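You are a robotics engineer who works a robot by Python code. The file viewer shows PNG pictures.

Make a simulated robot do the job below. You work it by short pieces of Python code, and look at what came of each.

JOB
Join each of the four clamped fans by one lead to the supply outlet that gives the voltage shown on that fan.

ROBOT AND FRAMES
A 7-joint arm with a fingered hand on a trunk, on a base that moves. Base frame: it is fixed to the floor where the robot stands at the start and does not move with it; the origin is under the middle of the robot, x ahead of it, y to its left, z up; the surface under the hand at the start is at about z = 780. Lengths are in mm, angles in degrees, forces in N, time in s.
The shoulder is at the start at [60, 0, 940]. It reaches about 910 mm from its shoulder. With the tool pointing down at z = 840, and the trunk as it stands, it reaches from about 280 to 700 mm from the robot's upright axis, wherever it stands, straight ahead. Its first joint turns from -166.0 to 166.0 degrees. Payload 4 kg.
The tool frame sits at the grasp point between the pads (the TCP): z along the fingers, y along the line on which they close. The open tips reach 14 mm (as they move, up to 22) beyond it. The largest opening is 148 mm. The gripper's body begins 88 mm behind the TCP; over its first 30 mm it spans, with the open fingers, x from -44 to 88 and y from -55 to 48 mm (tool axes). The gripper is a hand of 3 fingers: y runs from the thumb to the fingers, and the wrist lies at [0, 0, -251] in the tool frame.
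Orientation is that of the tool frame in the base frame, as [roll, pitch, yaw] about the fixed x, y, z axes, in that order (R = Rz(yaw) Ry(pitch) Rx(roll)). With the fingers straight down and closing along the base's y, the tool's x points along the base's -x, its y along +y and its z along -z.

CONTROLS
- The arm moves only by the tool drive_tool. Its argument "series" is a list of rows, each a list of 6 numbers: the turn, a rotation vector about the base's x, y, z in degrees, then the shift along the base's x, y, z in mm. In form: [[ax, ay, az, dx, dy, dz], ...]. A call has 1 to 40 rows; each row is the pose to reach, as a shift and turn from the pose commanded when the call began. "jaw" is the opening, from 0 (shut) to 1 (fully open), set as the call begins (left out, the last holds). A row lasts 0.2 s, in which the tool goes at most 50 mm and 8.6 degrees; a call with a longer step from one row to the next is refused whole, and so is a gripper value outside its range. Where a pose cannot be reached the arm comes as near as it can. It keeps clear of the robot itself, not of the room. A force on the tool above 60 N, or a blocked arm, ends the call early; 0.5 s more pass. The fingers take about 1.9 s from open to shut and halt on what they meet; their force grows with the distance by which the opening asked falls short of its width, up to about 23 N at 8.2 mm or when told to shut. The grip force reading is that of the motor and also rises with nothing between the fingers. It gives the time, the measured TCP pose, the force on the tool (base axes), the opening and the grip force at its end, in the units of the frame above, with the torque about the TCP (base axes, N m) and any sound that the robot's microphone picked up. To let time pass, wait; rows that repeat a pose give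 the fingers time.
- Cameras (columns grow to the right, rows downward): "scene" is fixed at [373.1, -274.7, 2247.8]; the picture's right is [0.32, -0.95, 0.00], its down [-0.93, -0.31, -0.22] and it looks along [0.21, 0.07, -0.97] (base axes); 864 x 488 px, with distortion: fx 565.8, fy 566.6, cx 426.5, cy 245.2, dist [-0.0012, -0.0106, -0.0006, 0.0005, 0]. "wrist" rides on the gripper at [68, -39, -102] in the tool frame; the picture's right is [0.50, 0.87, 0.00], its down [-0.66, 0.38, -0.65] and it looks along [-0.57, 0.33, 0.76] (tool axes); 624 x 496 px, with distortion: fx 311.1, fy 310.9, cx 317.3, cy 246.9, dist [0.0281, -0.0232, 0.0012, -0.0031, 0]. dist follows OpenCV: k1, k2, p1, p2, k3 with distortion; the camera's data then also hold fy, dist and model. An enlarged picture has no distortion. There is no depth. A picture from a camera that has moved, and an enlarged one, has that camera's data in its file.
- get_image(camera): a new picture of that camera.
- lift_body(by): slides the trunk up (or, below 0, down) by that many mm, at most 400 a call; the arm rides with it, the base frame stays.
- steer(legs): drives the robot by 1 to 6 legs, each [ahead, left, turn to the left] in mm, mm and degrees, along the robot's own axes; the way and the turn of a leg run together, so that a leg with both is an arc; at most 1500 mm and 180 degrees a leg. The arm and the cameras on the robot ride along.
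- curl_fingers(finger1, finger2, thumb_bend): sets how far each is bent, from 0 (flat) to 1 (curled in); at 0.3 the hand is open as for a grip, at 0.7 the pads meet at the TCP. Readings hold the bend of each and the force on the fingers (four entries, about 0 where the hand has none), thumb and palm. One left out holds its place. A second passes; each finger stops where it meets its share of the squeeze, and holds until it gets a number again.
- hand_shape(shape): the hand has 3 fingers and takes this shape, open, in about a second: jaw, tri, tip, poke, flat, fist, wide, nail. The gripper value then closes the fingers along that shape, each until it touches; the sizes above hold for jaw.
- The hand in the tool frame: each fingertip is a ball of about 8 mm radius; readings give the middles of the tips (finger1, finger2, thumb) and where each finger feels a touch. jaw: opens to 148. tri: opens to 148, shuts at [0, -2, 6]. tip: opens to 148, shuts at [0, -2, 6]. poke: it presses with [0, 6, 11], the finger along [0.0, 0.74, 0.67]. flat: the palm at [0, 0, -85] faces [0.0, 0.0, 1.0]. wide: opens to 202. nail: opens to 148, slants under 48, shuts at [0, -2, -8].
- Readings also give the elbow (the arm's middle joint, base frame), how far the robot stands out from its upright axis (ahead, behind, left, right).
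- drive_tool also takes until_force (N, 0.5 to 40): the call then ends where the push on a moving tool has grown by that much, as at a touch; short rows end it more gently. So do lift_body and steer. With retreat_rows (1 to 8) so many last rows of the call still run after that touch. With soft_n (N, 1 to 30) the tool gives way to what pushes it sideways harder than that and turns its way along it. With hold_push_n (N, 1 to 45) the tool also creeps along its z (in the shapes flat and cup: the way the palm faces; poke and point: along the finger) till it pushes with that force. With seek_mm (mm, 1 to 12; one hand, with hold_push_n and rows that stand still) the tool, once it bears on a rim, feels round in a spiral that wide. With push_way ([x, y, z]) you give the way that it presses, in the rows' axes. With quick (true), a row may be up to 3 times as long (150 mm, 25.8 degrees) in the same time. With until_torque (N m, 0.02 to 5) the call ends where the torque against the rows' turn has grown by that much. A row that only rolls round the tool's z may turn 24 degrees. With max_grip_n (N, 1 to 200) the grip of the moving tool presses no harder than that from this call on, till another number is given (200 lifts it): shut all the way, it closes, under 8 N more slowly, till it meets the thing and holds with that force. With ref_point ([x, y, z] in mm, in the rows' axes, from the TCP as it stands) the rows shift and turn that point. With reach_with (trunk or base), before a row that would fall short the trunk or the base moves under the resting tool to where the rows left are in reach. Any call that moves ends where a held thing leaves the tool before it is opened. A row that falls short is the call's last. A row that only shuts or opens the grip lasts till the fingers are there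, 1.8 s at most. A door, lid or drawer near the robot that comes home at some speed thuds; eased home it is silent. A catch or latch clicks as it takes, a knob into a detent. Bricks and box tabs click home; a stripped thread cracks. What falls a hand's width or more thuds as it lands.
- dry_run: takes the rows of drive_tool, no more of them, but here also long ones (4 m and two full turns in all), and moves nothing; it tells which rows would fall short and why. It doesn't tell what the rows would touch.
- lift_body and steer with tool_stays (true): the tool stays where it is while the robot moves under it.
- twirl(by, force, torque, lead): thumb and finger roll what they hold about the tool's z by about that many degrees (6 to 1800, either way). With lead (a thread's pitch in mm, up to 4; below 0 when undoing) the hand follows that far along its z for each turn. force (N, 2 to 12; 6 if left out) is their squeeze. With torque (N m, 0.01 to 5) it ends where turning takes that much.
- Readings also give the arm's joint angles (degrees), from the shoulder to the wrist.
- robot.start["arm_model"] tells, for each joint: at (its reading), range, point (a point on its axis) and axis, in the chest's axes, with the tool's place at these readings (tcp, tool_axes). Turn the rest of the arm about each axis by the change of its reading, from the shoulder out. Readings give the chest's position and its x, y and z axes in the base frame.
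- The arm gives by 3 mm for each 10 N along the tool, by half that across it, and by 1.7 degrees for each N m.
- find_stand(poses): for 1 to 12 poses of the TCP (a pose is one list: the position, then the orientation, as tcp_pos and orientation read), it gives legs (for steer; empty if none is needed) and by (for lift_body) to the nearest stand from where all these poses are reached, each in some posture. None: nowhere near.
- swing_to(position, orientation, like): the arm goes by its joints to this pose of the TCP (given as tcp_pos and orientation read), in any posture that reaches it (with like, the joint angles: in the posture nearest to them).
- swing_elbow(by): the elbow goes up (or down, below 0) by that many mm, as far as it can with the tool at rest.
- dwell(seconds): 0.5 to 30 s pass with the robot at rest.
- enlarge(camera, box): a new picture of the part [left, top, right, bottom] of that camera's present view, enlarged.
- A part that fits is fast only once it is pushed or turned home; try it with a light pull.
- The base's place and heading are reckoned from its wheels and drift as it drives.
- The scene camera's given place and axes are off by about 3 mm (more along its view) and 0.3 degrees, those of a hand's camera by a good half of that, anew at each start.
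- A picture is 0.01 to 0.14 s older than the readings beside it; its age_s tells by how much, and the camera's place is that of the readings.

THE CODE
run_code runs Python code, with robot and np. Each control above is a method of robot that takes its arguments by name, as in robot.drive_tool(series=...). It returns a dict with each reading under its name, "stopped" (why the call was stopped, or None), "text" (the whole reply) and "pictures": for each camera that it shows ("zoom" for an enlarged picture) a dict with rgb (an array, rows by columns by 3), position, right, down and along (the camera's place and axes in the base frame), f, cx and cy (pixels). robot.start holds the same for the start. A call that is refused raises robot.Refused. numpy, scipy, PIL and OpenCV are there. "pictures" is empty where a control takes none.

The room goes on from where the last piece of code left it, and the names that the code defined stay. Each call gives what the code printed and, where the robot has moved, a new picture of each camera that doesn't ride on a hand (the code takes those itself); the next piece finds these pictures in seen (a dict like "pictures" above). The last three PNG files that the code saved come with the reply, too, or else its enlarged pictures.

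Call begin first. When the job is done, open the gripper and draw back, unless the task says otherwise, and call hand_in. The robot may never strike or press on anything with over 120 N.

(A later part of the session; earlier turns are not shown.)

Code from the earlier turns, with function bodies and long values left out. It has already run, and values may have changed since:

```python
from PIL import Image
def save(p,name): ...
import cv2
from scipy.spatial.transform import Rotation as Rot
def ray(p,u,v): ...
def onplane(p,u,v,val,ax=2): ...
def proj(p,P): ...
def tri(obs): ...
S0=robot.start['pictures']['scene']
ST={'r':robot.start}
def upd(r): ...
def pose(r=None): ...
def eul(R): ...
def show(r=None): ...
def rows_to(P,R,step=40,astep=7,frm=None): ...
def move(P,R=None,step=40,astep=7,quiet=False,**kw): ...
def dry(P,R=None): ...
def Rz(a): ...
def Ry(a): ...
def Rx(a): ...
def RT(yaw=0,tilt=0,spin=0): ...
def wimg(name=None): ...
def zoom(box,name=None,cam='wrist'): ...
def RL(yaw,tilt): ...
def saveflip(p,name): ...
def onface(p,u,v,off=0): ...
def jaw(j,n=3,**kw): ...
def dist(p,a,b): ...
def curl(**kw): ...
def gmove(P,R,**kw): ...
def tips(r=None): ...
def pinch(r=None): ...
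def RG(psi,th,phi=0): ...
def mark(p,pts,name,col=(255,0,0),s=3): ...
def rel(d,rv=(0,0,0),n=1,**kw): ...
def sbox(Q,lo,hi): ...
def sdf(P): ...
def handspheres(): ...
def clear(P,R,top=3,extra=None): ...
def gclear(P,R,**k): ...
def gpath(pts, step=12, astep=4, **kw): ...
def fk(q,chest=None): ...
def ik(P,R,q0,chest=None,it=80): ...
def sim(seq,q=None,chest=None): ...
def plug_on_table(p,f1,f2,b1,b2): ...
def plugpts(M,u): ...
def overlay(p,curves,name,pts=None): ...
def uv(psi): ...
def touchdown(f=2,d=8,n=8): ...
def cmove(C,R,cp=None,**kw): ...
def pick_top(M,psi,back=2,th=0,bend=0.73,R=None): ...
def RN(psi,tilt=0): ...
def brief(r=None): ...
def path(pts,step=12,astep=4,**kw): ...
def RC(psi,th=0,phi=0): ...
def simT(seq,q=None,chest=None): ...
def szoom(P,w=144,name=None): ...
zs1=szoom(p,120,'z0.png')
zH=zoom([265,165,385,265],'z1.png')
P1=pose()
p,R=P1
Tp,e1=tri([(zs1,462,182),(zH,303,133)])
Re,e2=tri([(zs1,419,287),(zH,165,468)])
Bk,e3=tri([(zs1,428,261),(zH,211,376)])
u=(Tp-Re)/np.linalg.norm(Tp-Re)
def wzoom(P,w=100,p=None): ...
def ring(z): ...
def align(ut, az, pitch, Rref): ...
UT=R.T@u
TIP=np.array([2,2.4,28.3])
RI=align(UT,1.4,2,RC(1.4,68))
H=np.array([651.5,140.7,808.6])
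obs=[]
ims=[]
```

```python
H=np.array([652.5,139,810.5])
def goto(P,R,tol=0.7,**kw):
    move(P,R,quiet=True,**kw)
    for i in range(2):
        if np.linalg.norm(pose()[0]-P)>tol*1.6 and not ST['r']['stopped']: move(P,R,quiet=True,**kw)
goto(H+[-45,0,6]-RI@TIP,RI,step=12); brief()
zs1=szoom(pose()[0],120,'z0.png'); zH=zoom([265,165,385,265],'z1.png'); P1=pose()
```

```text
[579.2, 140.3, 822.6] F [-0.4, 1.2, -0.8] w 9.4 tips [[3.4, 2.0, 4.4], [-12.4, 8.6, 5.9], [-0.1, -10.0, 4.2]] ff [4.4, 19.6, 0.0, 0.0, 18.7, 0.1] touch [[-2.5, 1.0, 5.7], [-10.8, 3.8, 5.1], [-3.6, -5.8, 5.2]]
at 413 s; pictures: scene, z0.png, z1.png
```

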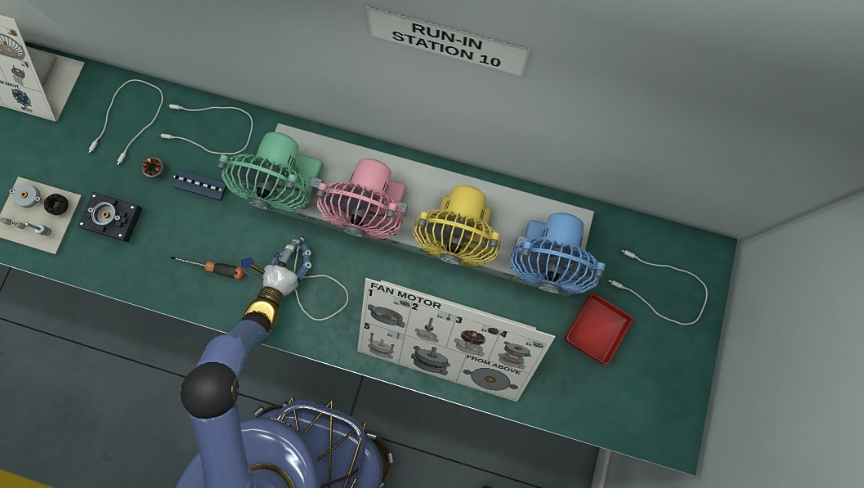

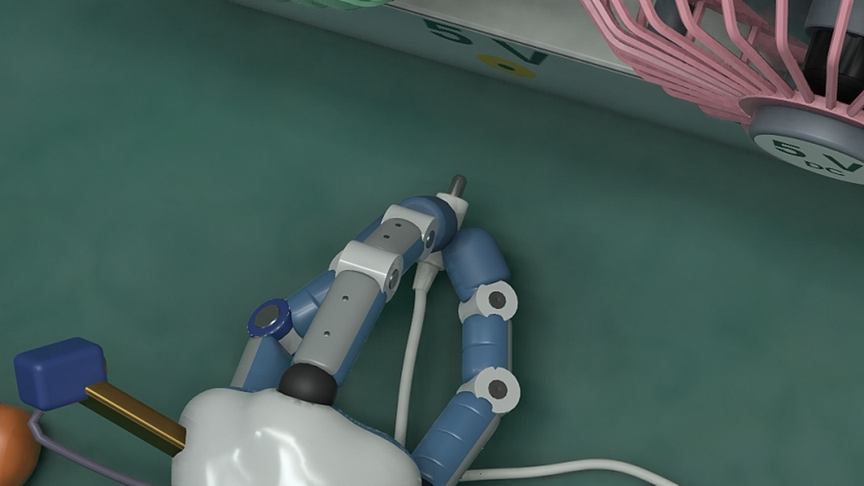

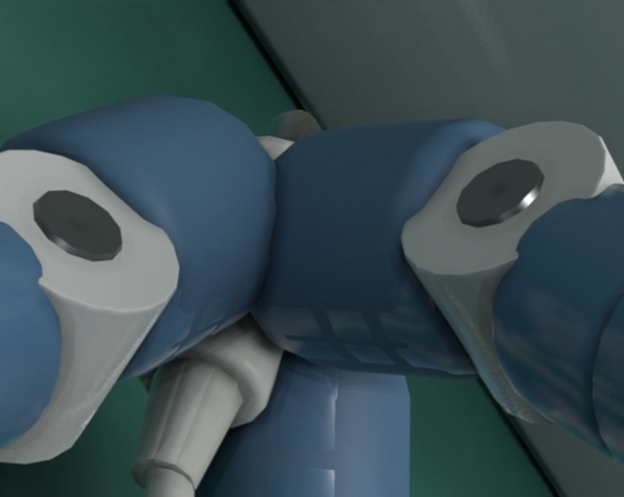

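```python
def shifted(z,uvp,X):
    o,w=ray(z,*uvp); d=(X-o)-w*((X-o)@w); z=dict(z); z['position']=np.array(z['position'])+d; print('scene shift',d); return z,d
zs,SD=shifted(zs1,(506,66),H)
p,R=P1
Tp,e1=tri([(zs,457,182),(zH,296,134)]); Re,e2=tri([(zs,420,289),(zH,163,476)])
u=(Tp-Re)/np.linalg.norm(Tp-Re); UT=R.T@u; TIP=R.T@(Tp+2.5*u-p)
print(e1,e2,np.linalg.norm(Tp-Re),np.round(u,3).tolist(),np.round(UT,3).tolist(),TIP)
RI=align(UT,1.4,2,RI); print(np.round(RI[:,2],3).tolist())
NB=uv(1.4)
goto(H-NB*8-RI@TIP,RI,step=8); brief()
zs1=szoom(H,100,'z0.png'); zH=zoom([265,165,385,265],'z1.png'); p,R=pose(); print(p+R@TIP)
```

```text
scene shift [ 1.1 -3.8 -0.9]
[0.5, 0.5] [0.2, 0.2] 41.63035382544976 [0.998, 0.054, -0.022] [0.313, 0.131, 0.941] [ 1.9  2.3 30.1]
[0.929, -0.018, -0.37]
[615.1, 140.7, 818.8] F [0.4, -0.7, 0.4] w 8.8 tips [[3.8, 1.9, 4.5], [-11.0, 8.3, 5.3], [-0.3, -10.0, 3.6]] ff [2.3, 15.6, 0.0, 0.0, 15.2, 0.0] touch [[-2.0, 0.3, 5.8], [-10.3, 3.2, 4.9], [-2.8, -6.9, 5.3]] 
[644.1 139.2 810.3]
at 415 s; pictures: scene, z0.png, z1.png
```

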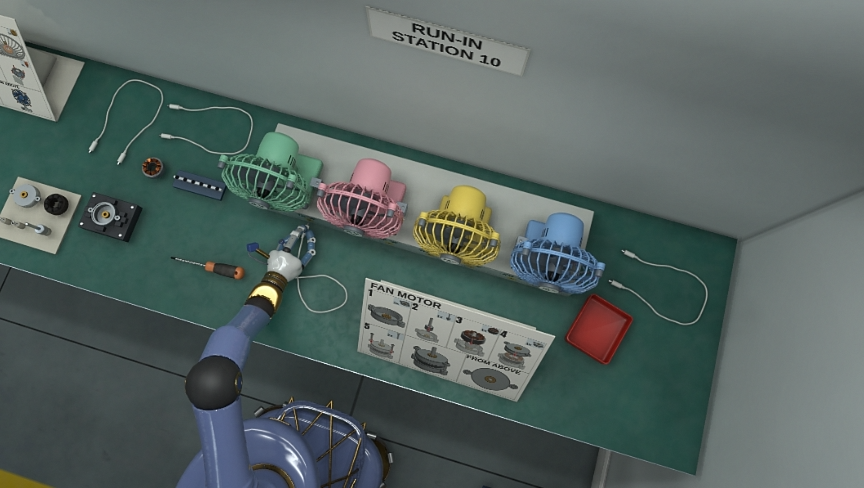

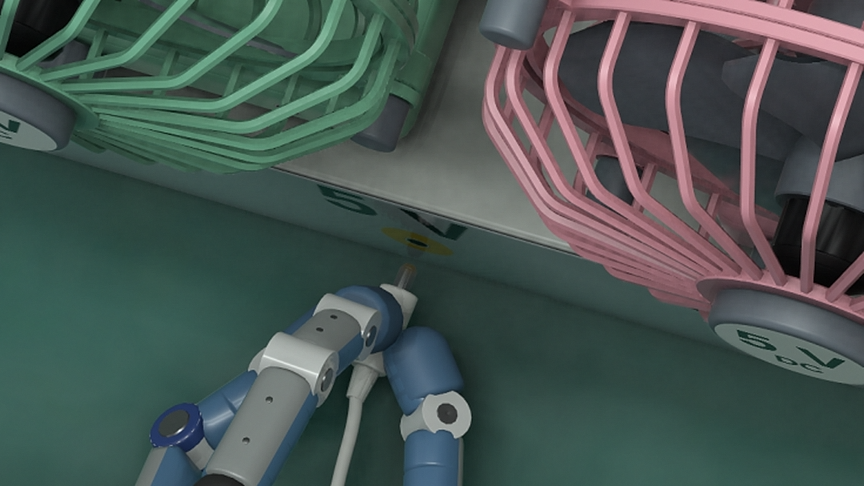

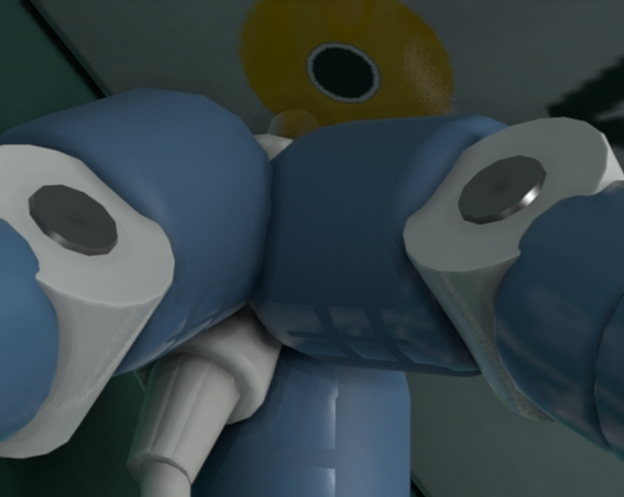

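```python
print(proj(zH,[H,H-NB*10.5]))
r=rel(NB*16,n=16,until_force=4); brief(); print(r['text'][-300:])
p,R=pose(); print('tip',p+R@TIP-H)
zs1=szoom(H,100,'z0.png'); zH=zoom([265,165,385,265],'z1.png')
```

```text
[[340.1  77. ]
 [310.8 148.3]]
[624.0, 141.5, 817.4] F [-2.0, -0.4, 0.1] w 8.7 tips [[2.7, 2.3, 2.7], [-11.4, 7.7, 5.4], [0.2, -9.3, 4.2]] ff [5.2, 18.1, 0.1, 0.0, 17.1, 0.0] touch [[-2.2, -1.2, 4.5], [-10.1, 3.6, 4.7], [-3.6, -6.4, 4.9]] STOP:stopped in row 10: the force on the tool changed by as much as was asked; the commanded pose now lies on the row's line, as far along as the tool got
ds out: [719.0, 323.0, 322.0, 261.0]
chest position: [-79.4, 0.4, 991.2]
chest axes: [[1.0, 0.0002, 0.0], [-0.0002, 1.0, -0.0001], [0.0, 0.0001, 1.0]]
stopped in row 10: the force on the tool changed by as much as was asked; the commanded pose now lies on the row's line, as far along as the tool got
tip [ 0.5  1.  -1.6]
at 418 s; pictures: scene, z0.png, z1.png
```

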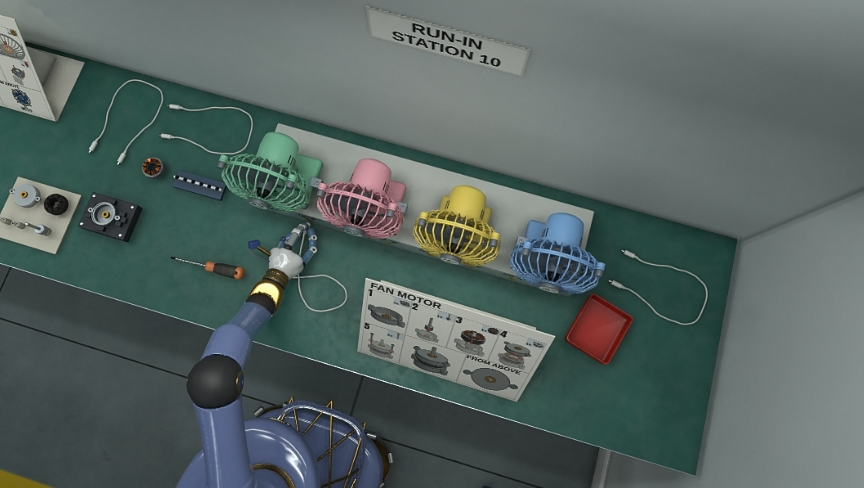

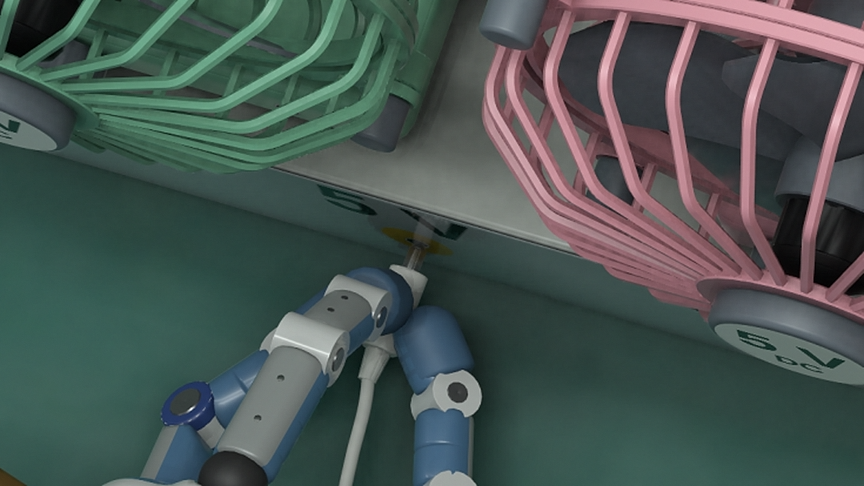

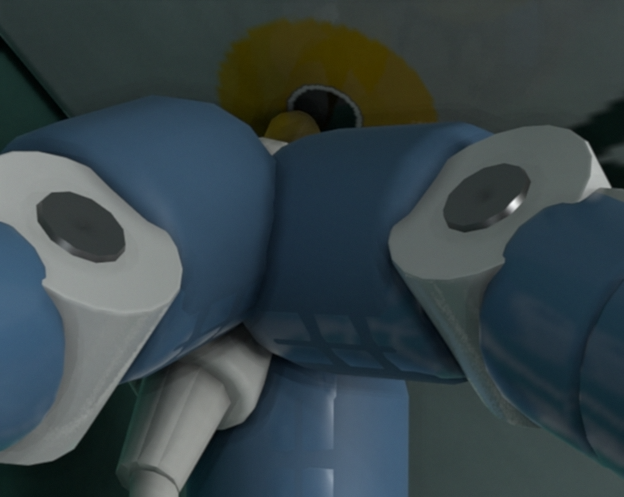

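```python
def onpl(z,uvp,P0,n):
    o,w=ray(z,*uvp); return o+w*((P0-o)@n)/(w@n)
d=onpl(zH,(326,115),H,NB)-onpl(zH,(293,136),H-2.3*NB,NB); d-=NB*(d@NB); print(d)
p0,_=pose()
rel(-3*NB,n=2); goto(p0-3*NB+d,RI); brief()
r=rel(NB*16,n=16,until_force=6); brief(); print(r['text'][-200:])
p,R=pose(); print('tip',p+R@TIP-H)
zs1=szoom(H,100,'z0.png'); zH=zoom([265,165,385,265],'z1.png')
```

```text
[ 0.  -0.2  3. ]
[621.4, 141.3, 818.9] F [0.3, 0.2, -0.6] w 8.9 tips [[1.6, 2.2, 2.7], [-10.8, 8.4, 5.0], [0.2, -9.1, 3.7]] ff [1.8, 14.7, 0.1, 0.0, 14.2, 0.0] touch [[-1.8, -0.5, 4.8], [-10.2, 3.0, 5.2], [-4.6, -5.5, 4.9]] 
[627.1, 141.9, 818.9] F [-0.8, 0.6, 1.6] w 0.1 tips [[5.5, 3.2, 6.6], [-7.3, 4.3, 6.0], [0.0, -8.6, 6.1]] ff [0.0, 0.0, 0.0, 0.1, 0.0, 0.1] touch None STOP:stopped in row 8: the held thing left the tool; the commanded pose is now the measured one
ion: [-79.5, 0.5, 991.2]
chest axes: [[1.0, 0.0003, 0.0001], [-0.0003, 1.0, -0.0001], [-0.0001, 0.0001, 1.0]]
stopped in row 8: the held thing left the tool; the commanded pose is now the measured one
tip [ 3.5  1.5 -0.2]
at 423 s; pictures: scene, z0.png, z1.png
```

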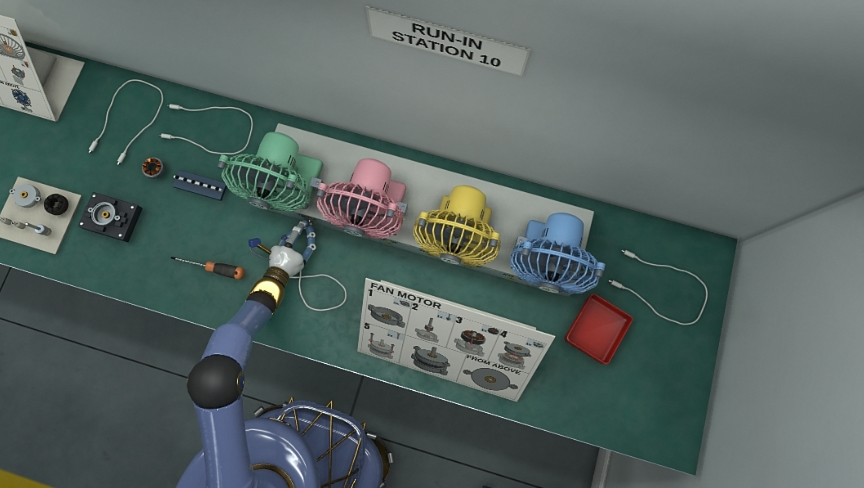

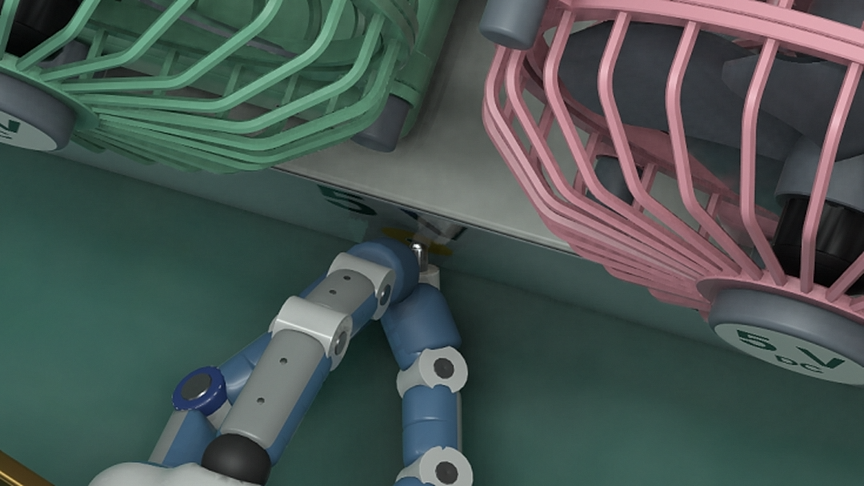

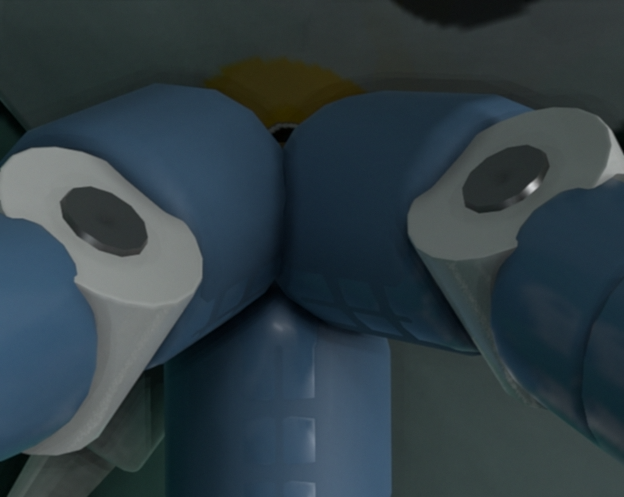

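```python
rel([-50,0,40],n=4)
path([([520,140,900],RC(1.4,30)),([500,150,870],RC(1.4,0))],step=15,astep=5)
upd(robot.hand_shape(shape='nail')); jaw(0.3,2,max_grip_n=200)
wimg('w.png'); zs=zoom([220,200,400,350],'z1.png',cam='scene')
```

```text
t 427.3 pos [501.7, 149.3, 871.5] ori [179.8, 0.1, 31.4] F [0.0, -0.5, -0.6] T [0.04, -0.02, -0.01] w 0.1 gf 17.8 ff [0.0, 0.1, 0.1, 0.0, 0.0, 0.0] stop None
[-48.5, 51.2, -57.5, 78.3, 43.0, 73.6, 47.7]
at 431 s; pictures: scene, w.png, z1.png
```

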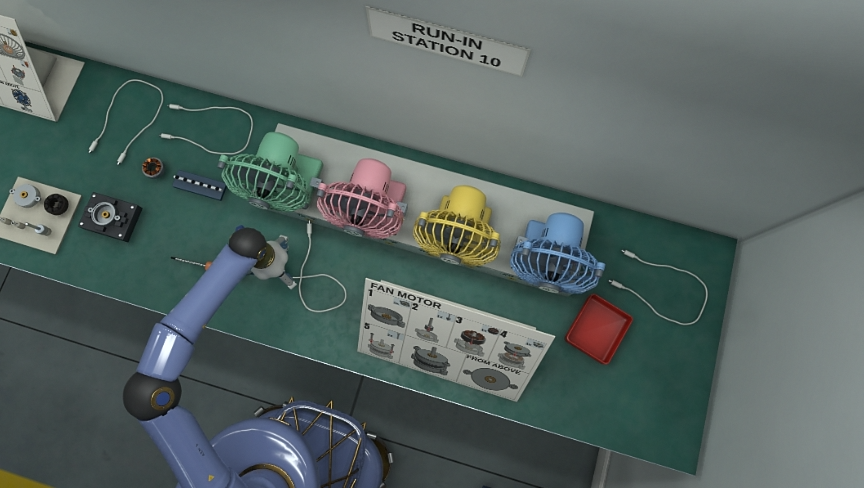

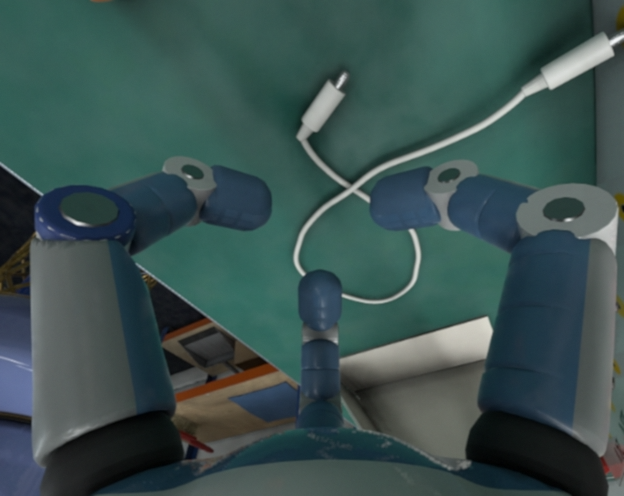

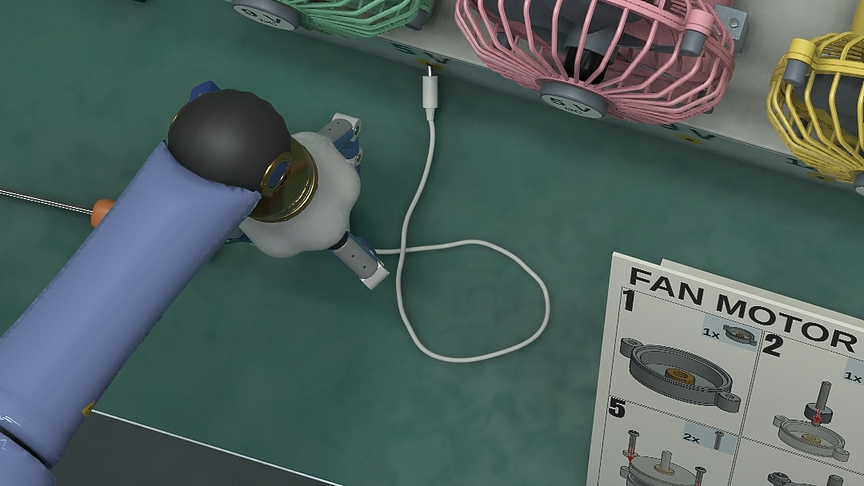

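```python
move([530,140,870],RC(1.4,25),step=15,quiet=True)
zA=wzoom([635,137,805],130); save(zA,'z1.png')
zs=szoom([635,137,805],100,'z0.png')
```

```text
at 432 s; pictures: scene, z1.png, z0.png
```

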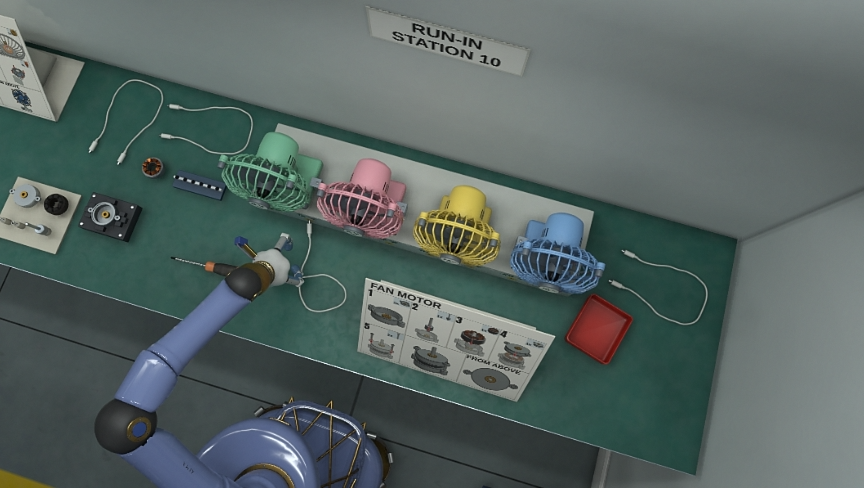

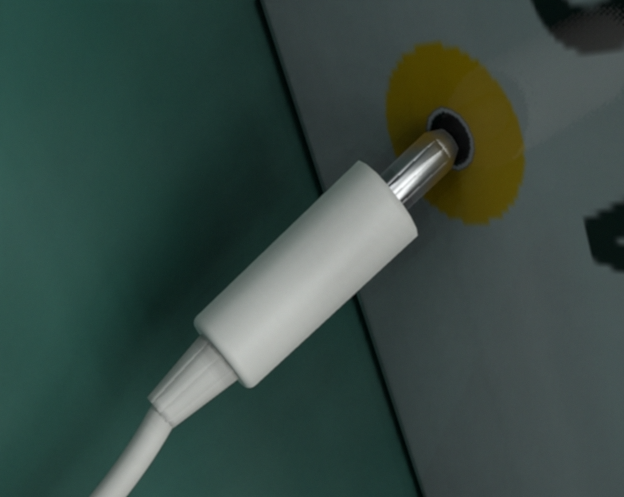

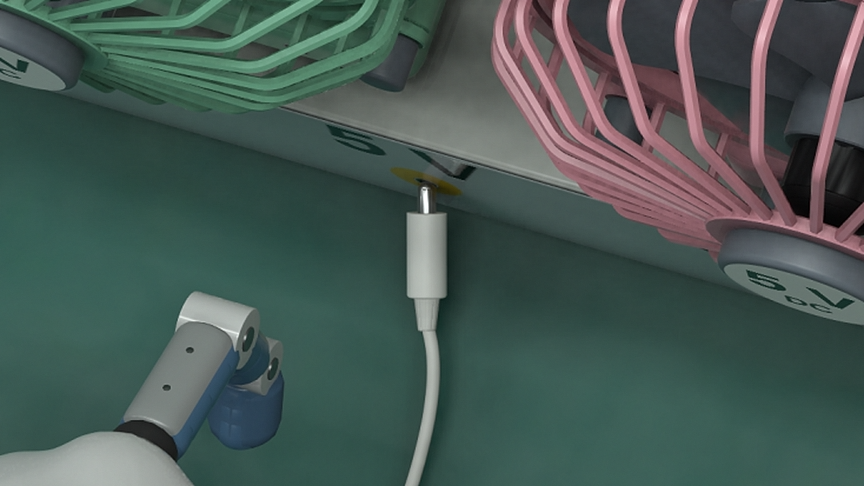

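```python
def scn(z):
    z=dict(z); z['position']=np.array(z['position'])+SD; return z
zs_=scn(zs)
Fr,e1=tri([(zs_,427,213),(zA,389,198)]); Bk,e2=tri([(zs_,427,298),(zA,222,355)]); Re,e3=tri([(zs_,427,330),(zA,161,413)])
u=(Fr-Re)/np.linalg.norm(Fr-Re); Mh=(Fr+Bk)/2
print(Fr,Bk,Re,e1,e2,e3,np.linalg.norm(Fr-Bk),np.round(u,3).tolist(),'az',np.degrees(np.arctan2(u[1],u[0])),'up',np.degrees(np.arcsin(u[2])),'tip',Fr+9.6*u)
print(onpl(zA,(451,139),H,NB))
```

```text
[644.8 136.8 806.8] [621.4 129.5 798.1] [612.4 126.7 794.7] [1.1, 1.1] [1.1, 1.1] [0.9, 0.9] 25.98331614596036 [0.899, 0.28, 0.336] az 17.296320939424398 up 19.630876351229627 tip [653.4 139.5 810. ]
[652.5 140.6 811.7]
at 432 s; pictures: none, as the robot has not moved
```

```python
upd(robot.hand_shape(shape='tri')); jaw(0.16,3)
R=RC(13,67); C=Mh-3*u; CZ=np.array([0,0,6.])
print(clear(C-R@CZ,R))
path([(C-R@CZ+[-30,-5,50],R)],step=15,astep=5)
goto(C-R@CZ+[-4,-1,20],R,step=8)
r=move(C-R@CZ+[0,0,0.5],R,step=3,until_force=2.5); brief()
z=zoom([230,130,430,290]); overlay(z,plugpts(Mh,u),'z1.png',tips()); szoom([635,137,805],100,'z0.png')
```

```text
[(5, 'table', 'fing'), (17, 'supply', 'fing'), (29, 'fanbase', 'fing')]
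t 438.5 pos [595.8, 125.5, 853.5] ori [130.8, -52.8, 68.3] F [0.0, 0.1, -0.5] T [-0.04, 0.04, 0.01] w 24.6 gf 0.0 ff [0.0, 0.0, 0.0, 0.1, 0.0, 0.0] stop None
[-55.0, 55.5, -55.1, 118.7, 162.8, 50.2, -67.8]
t 440.8 pos [621.1, 131.4, 820.1] ori [130.4, -52.8, 68.9] F [0.7, -0.2, 0.6] T [-0.02, -0.02, 0.03] w 24.6 gf 0.1 ff [0.1, 0.0, 0.0, 0.0, 0.0, 0.0] stop None
[621.1, 131.4, 820.1] F [0.7, -0.2, 0.6] w 24.6 tips [[17.0, 9.5, 6.0], [-16.5, 10.5, 5.8], [0.0, -19.1, 5.9]] ff [0.1, 0.0, 0.0, 0.0, 0.0, 0.0] touch None
at 441 s; pictures: scene, z1.png, z0.png
```

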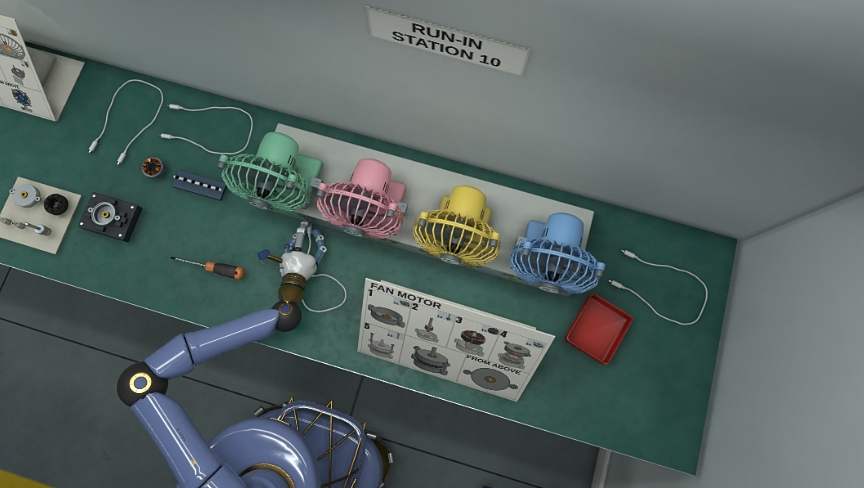

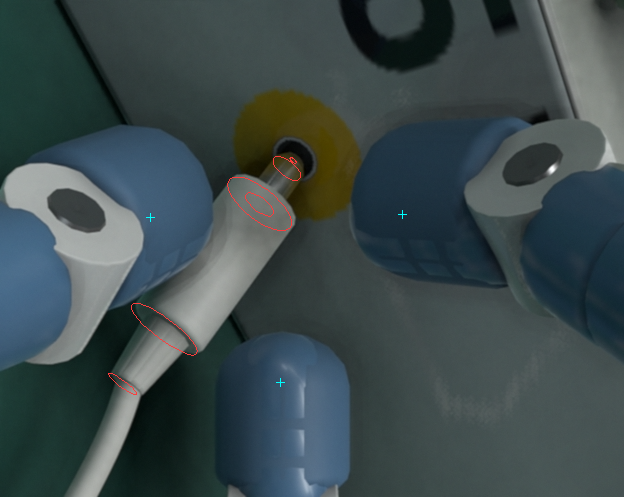

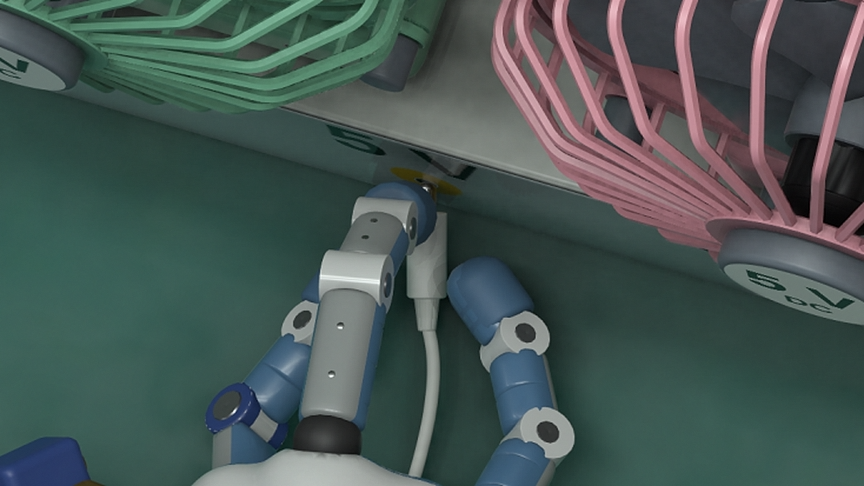

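```python
print(r['text'][-700:])
_move=move
def move(P,R=None,**kw):
    r=_move(P,R,**kw)
    e=np.linalg.norm(pose()[0]-np.array(P,float))
    if e>4 and not r['stopped']: print('!! SHORT by %.1f'%e,r['joint angles'],[l for l in r['text'].split('\n') if 'as near' in l or 'short' in l])
    return r
rel([-15,0,25],n=3); move([500,130,930],pose()[1])
q,e=ik(np.array([500,130,930.]),R,[-20,30,0,110,20,-40,50]); print(q,e)
r=upd(robot.swing_to(position=[500,130,930],orientation=list(map(float,eul(R))),like=list(map(float,q)))); show(); print(r['joint angles'])
```

```text
_force: 0.1
shape: tri
bend: [0.64, 0.64, 0.64]
finger forces: [0.1, 0.0, 0.0, 0.0, 0.0, 0.0]
fingertips: [[17.0, 9.5, 6.0], [-16.5, 10.5, 5.8], [0.0, -19.1, 5.9]]
joint angles: [-62.1, 80.9, -71.5, 112.0, 163.4, 56.5, -39.9]
elbow: [166.8, 277.8, 1028.3]
out of reach, approached as far as the arm can: row 2 (row 2: joint 5 at its end (1 is at the shoulder); short by 3.0 mm and 0.0 degrees)
joints allow a turn about the tool's z of: [220.0, -150.0]
trunk travel left (down, up): [-426.0, 164.0]
robot x, y, heading: [-77.8, 0.8, -0.2]
stands out: [725.0, 323.0, 358.0, 261.0]
chest position: [-79.6, 1.1, 989.2]
chest axes: [[1.0, 0.0003, -0.0001], [-0.0003, 1.0, -0.0002], [0.0001, 0.0002, 1.0]]
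t 443.0 pos [500.1, 130.1, 930.7] ori [130.4, -52.8, 68.9] F [-0.5, 0.7, 0.6] T [0.01, -0.03, 0.0] w 24.6 gf 0.0 ff [0.0, 0.0, 0.0, 0.0, 0.0, 0.0] stop None
[-12.9  16.4   1.9 137.7   2.8 -41.1  58.1] 0.00420962101361312
t 446.9 pos [500.0, 130.5, 930.9] ori [130.1, -52.8, 69.1] F [0.2, 0.6, 0.0] T [-0.04, 0.03, 0.01] w 24.3 gf 0.1 ff [0.1, 0.0, 0.1, 0.0, 0.0, 0.1] stop None
[-12.1, 16.6, 3.1, 137.5, 3.4, -41.2, 57.4]
at 447 s; pictures: scene
```

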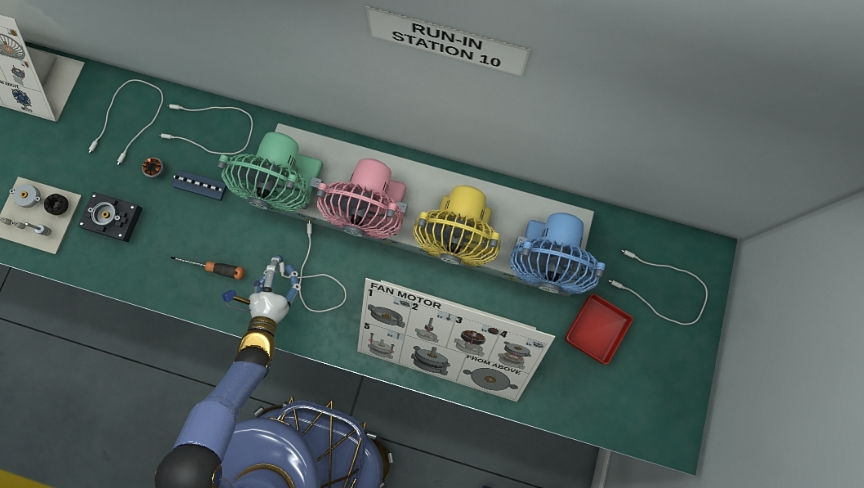

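```python
path([(C-R@CZ+[-30,-5,50],R)],step=15,astep=5)
goto(C-R@CZ+[-5,-1,20],R,step=8)
r=move(C-R@CZ+[-1,0,0.5],R,step=3,until_force=2.5); brief()
z=zoom([230,130,430,290]); overlay(z,plugpts(Mh,u),'z1.png',tips()); szoom([635,137,805],100,'z0.png')
```

```text
t 449.2 pos [593.4, 126.2, 853.5] ori [130.1, -52.8, 69.1] F [-0.7, -0.1, 0.5] T [0.0, -0.01, 0.01] w 24.3 gf 0.0 ff [0.0, 0.0, 0.0, 0.0, 0.0, 0.0] stop None
[-8.4, 38.0, 2.7, 118.8, -2.3, -43.8, 59.1]
t 453.7 pos [626.1, 129.0, 804.4] ori [130.3, -52.9, 68.9] F [0.2, -0.3, -0.3] T [-0.01, 0.01, -0.01] w 24.3 gf 0.1 ff [0.0, 0.1, 0.0, 0.1, 0.0, 0.0] stop None
[626.1, 129.0, 804.4] F [0.2, -0.3, -0.3] w 24.3 tips [[17.0, 9.5, 6.0], [-16.5, 10.5, 5.8], [0.0, -19.1, 5.9]] ff [0.0, 0.1, 0.0, 0.1, 0.0, 0.0] touch None
at 454 s; pictures: scene, z1.png, z0.png
```

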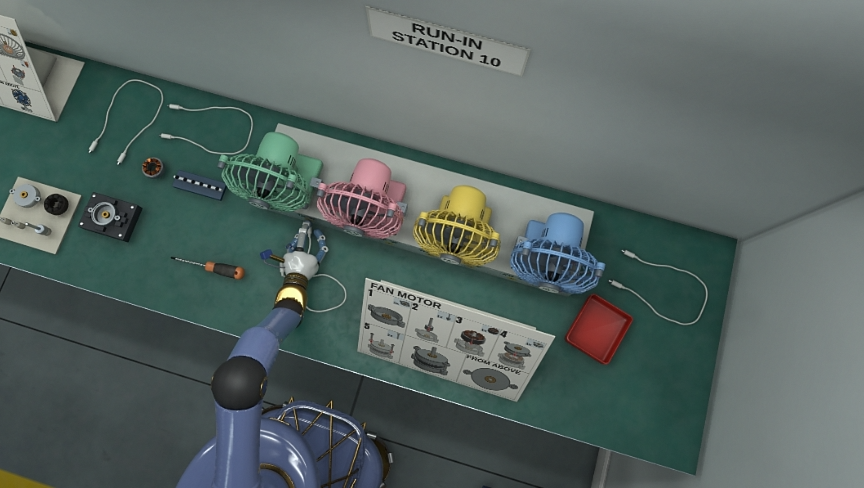

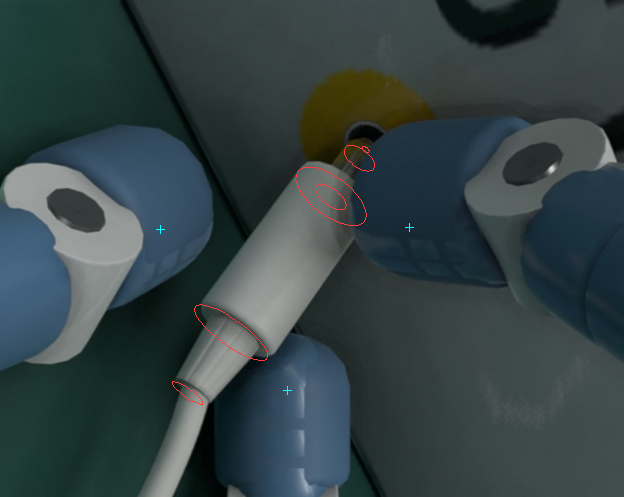

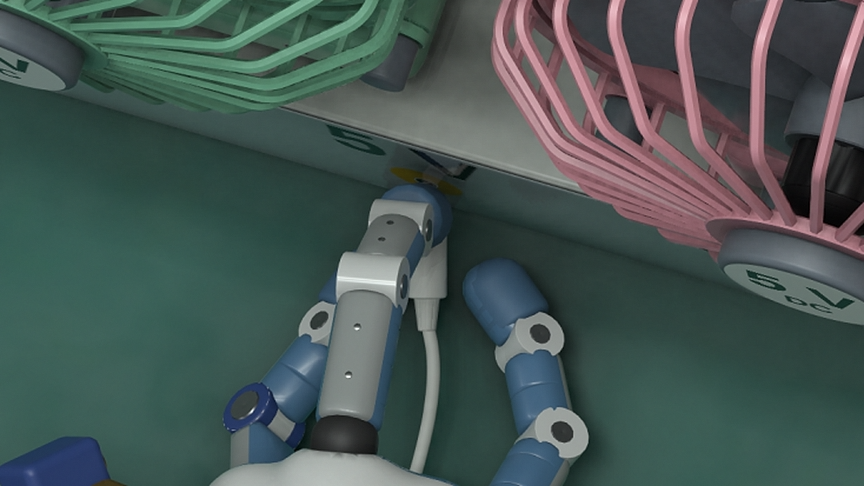

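```python
rel([-1,1.0,3],n=3); brief()
jaw(0,3,max_grip_n=3); upd(robot.dwell(seconds=1)); brief()
z=zoom([230,130,430,290]); overlay(z,plugpts(Mh,u),'z1.png',tips()); szoom([635,137,805],100,'z0.png')
```

```text
[623.5, 132.0, 808.6] F [0.2, -0.2, 0.4] w 24.3 tips [[17.0, 9.5, 6.0], [-16.5, 10.5, 5.8], [0.0, -19.1, 5.9]] ff [0.0, 0.0, 0.1, 0.1, 0.0, 0.0] touch None 
[623.3, 132.0, 809.0] F [0.2, -0.5, 1.2] w 10.2 tips [[11.0, 6.5, 6.5], [-13.1, 7.1, 6.8], [0.4, -12.0, 5.6]] ff [2.9, 3.2, 0.0, 0.0, 3.5, 0.0] touch [[7.4, 5.2, 12.4], [-8.7, 3.6, 4.1], [-2.4, -6.8, 6.0]]
at 457 s; pictures: scene, z1.png, z0.png
```

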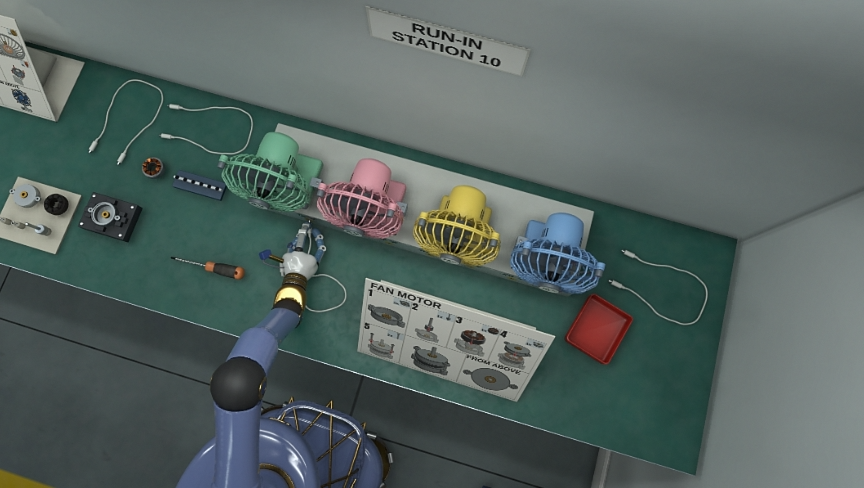

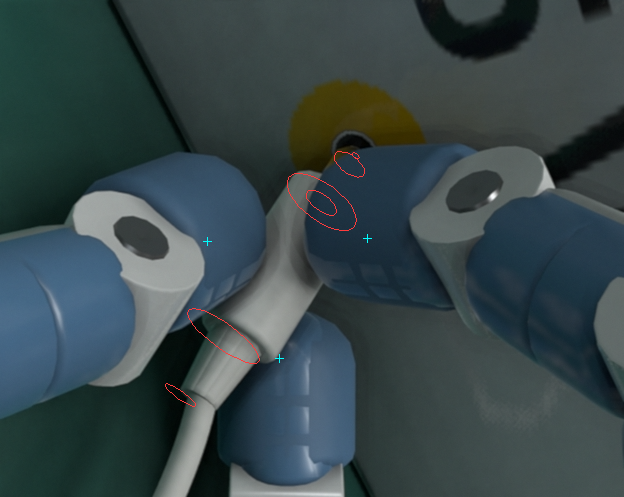

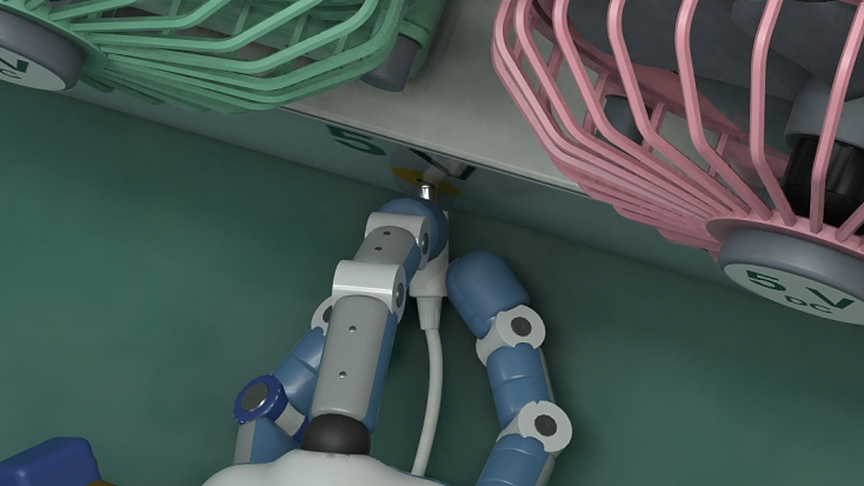

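```python
p,R=pose(); u0=np.array([np.cos(np.radians(20))*np.cos(np.radians(16)),np.sin(np.radians(20))*np.cos(np.radians(16)),np.sin(np.radians(16))])
UT=R.T@u0; Ht=np.array([653.2,139.6,810.3]); TIP=R.T@(Ht-p); print(TIP,np.round(UT,2).tolist())
RI=align(UT,1.4,0,R); print(clear(Ht+10*NB-RI@TIP,RI))
jaw(0,2,max_grip_n=5)
r=cmove(Ht+0.5*NB,RI,cp=TIP,astep=2,until_force=5); brief()
z=zoom([230,130,430,290]); overlay(z,plugpts(Ht-22.3*NB,NB),'z1.png',tips()); szoom([635,137,805],100,'z0.png')
```

```text
[11.8  6.  27.9] [0.6, 0.21, 0.77]
[(0, 'supply', 'fing'), (10, 'fanbase', 'fing'), (21, 'cage', 'cam')]
[623.1, 140.8, 817.6] F [-0.1, -0.1, 1.5] w 9.4 tips [[10.4, 5.5, 5.0], [-13.1, 7.1, 6.8], [0.4, -12.0, 5.6]] ff [2.8, 5.2, 0.1, 0.0, 5.5, 0.0] touch [[6.5, 5.7, 13.3], [-8.4, 2.8, 5.2], [-2.1, -6.2, 5.9]]
at 461 s; pictures: scene, z1.png, z0.png
```

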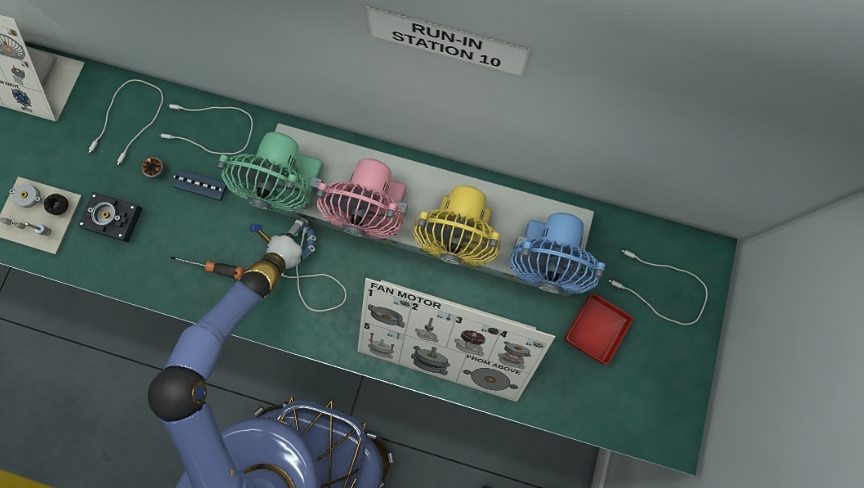

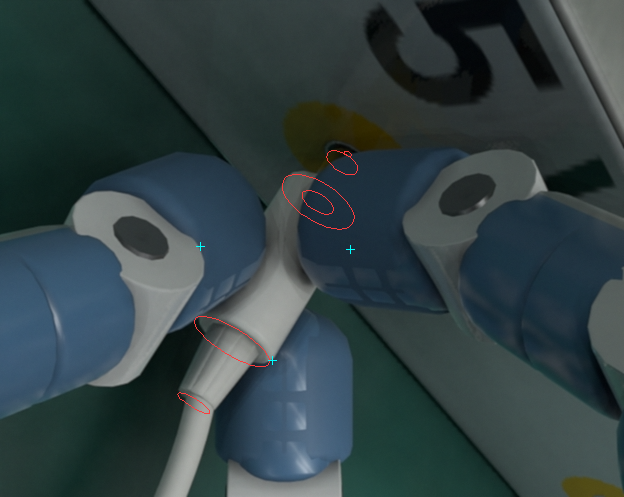

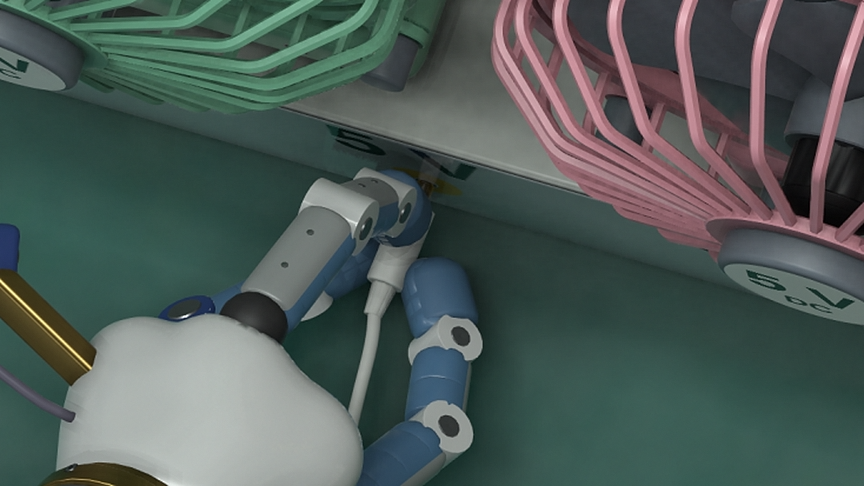

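```python
r=rel(NB*10,n=14,until_force=6); brief(); print([l for l in r['text'].split('\n') if 'sound' in l or 'click' in l])
p,R=pose(); print('tip',p+R@TIP-H)
z=zoom([230,130,430,290],'z1.png'); szoom([635,137,805],100,'z0.png')
```

```text
[628.0, 142.0, 817.7] F [-2.1, 1.1, 1.3] w 10.1 tips [[10.4, 5.5, 5.0], [-13.5, 8.6, 4.6], [0.4, -12.0, 5.6]] ff [3.3, 5.5, 0.1, 0.0, 6.0, 0.0] touch [[6.7, 4.4, 12.8], [-8.9, 2.9, 5.0], [-2.2, -5.9, 5.5]] STOP:stopped in row 11: the force on the tool changed by as much as was asked; the commanded pose now lies on the row's line, as far along as the tool got
[]
tip [ 5.4  1.1 -0.2]
at 463 s; pictures: scene, z1.png, z0.png
```

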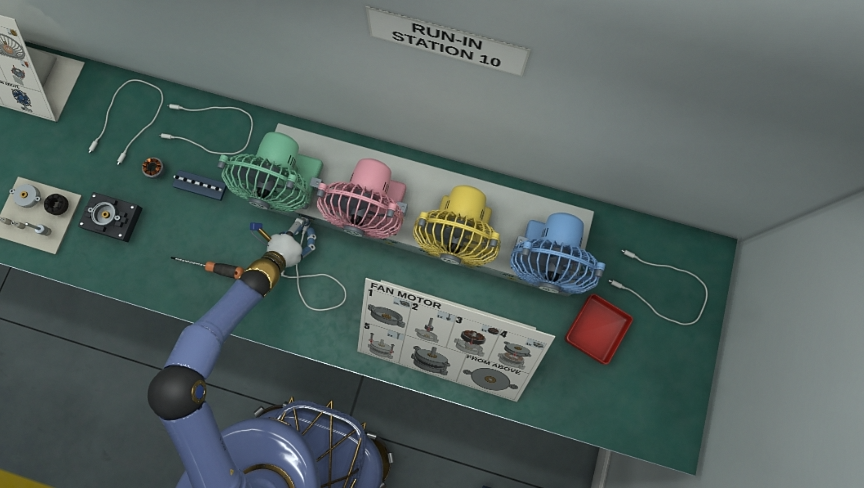

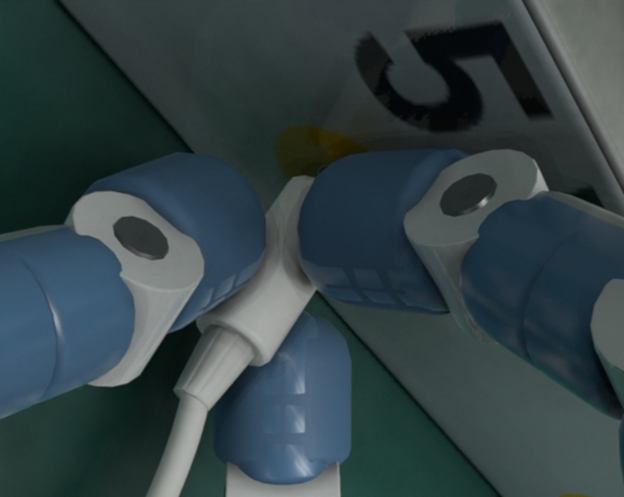

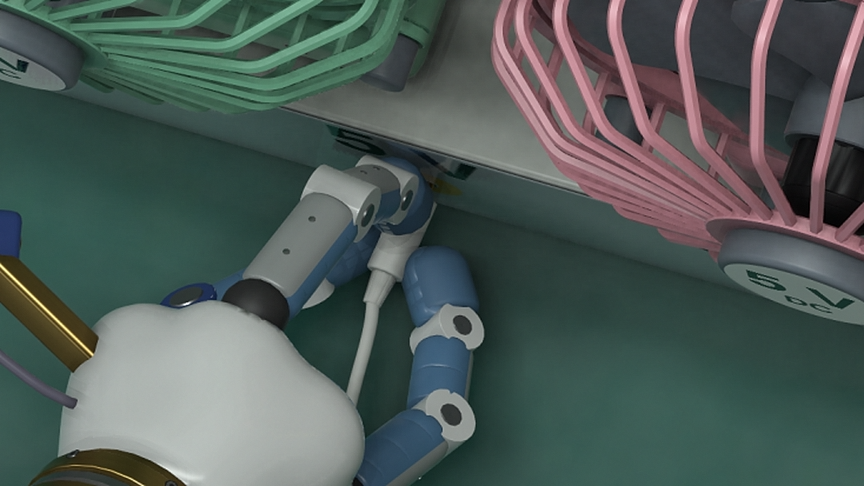

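```python
jaw(0,2,max_grip_n=9); brief()
r=upd(robot.drive_tool(series=[[0]*6]*10,hold_push_n=10,push_way=list(map(float,NB)),seek_mm=2)); print(r['text'])
p,R=pose(); print('tip',p+R@TIP-H)
z=zoom([230,130,430,290],'z1.png'); szoom([635,137,805],100,'z0.png')
```

```text
[627.9, 141.5, 818.0] F [-0.8, 0.0, 3.4] w 9.3 tips [[10.2, 4.9, 5.0], [-11.9, 7.4, 5.8], [-0.1, -11.1, 6.1]] ff [7.1, 8.5, 0.0, 0.0, 9.4, 0.0] touch [[7.9, 5.1, 13.6], [-8.7, 4.6, 4.6], [-2.5, -6.1, 6.2]] 
time_s: 481.1
tcp_pos: [630.8, 142.3, 820.0]
orientation: [149.2, -42.0, 36.4]
wrist_force: [-5.2, 1.4, 1.4]
mean force: [-5.84, 0.0, 0.79]
wrist_torque: [-0.01, -0.05, 0.02]
grip_width: 10.6
grip_force: 8.5
shape: tri
bend: [0.7, 0.67, 0.68]
finger forces: [3.9, 10.1, 0.0, 0.0, 10.9, 0.0]
fingertips: [[8.6, 4.0, 5.6], [-13.2, 7.7, 5.1], [0.3, -10.2, 6.2]]
touch: [[4.5, 4.2, 11.6], [-9.5, 2.7, 4.5], [-1.8, -5.9, 4.1]]
joint angles: [-35.6, 45.5, -22.5, 98.5, 49.8, -10.1, 39.1]
elbow: [200.6, 141.4, 1202.1]
joints allow a turn about the tool's z of: [230.0, -360.0]
the tool went since the first touch: [2.9, 0.6, 2.0]
trunk travel left (down, up): [-426.0, 164.0]
robot x, y, heading: [-77.8, 0.9, -0.2]
stands out: [734.0, 323.0, 322.0, 261.0]
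chest position: [-80.6, 0.1, 991.4]
chest axes: [[1.0, 0.0004, 0.0004], [-0.0004, 1.0, -0.0003], [-0.0004, 0.0003, 1.0]]
tip [8.1 1.1 1.9]
at 481 s; pictures: scene, z1.png, z0.png
```

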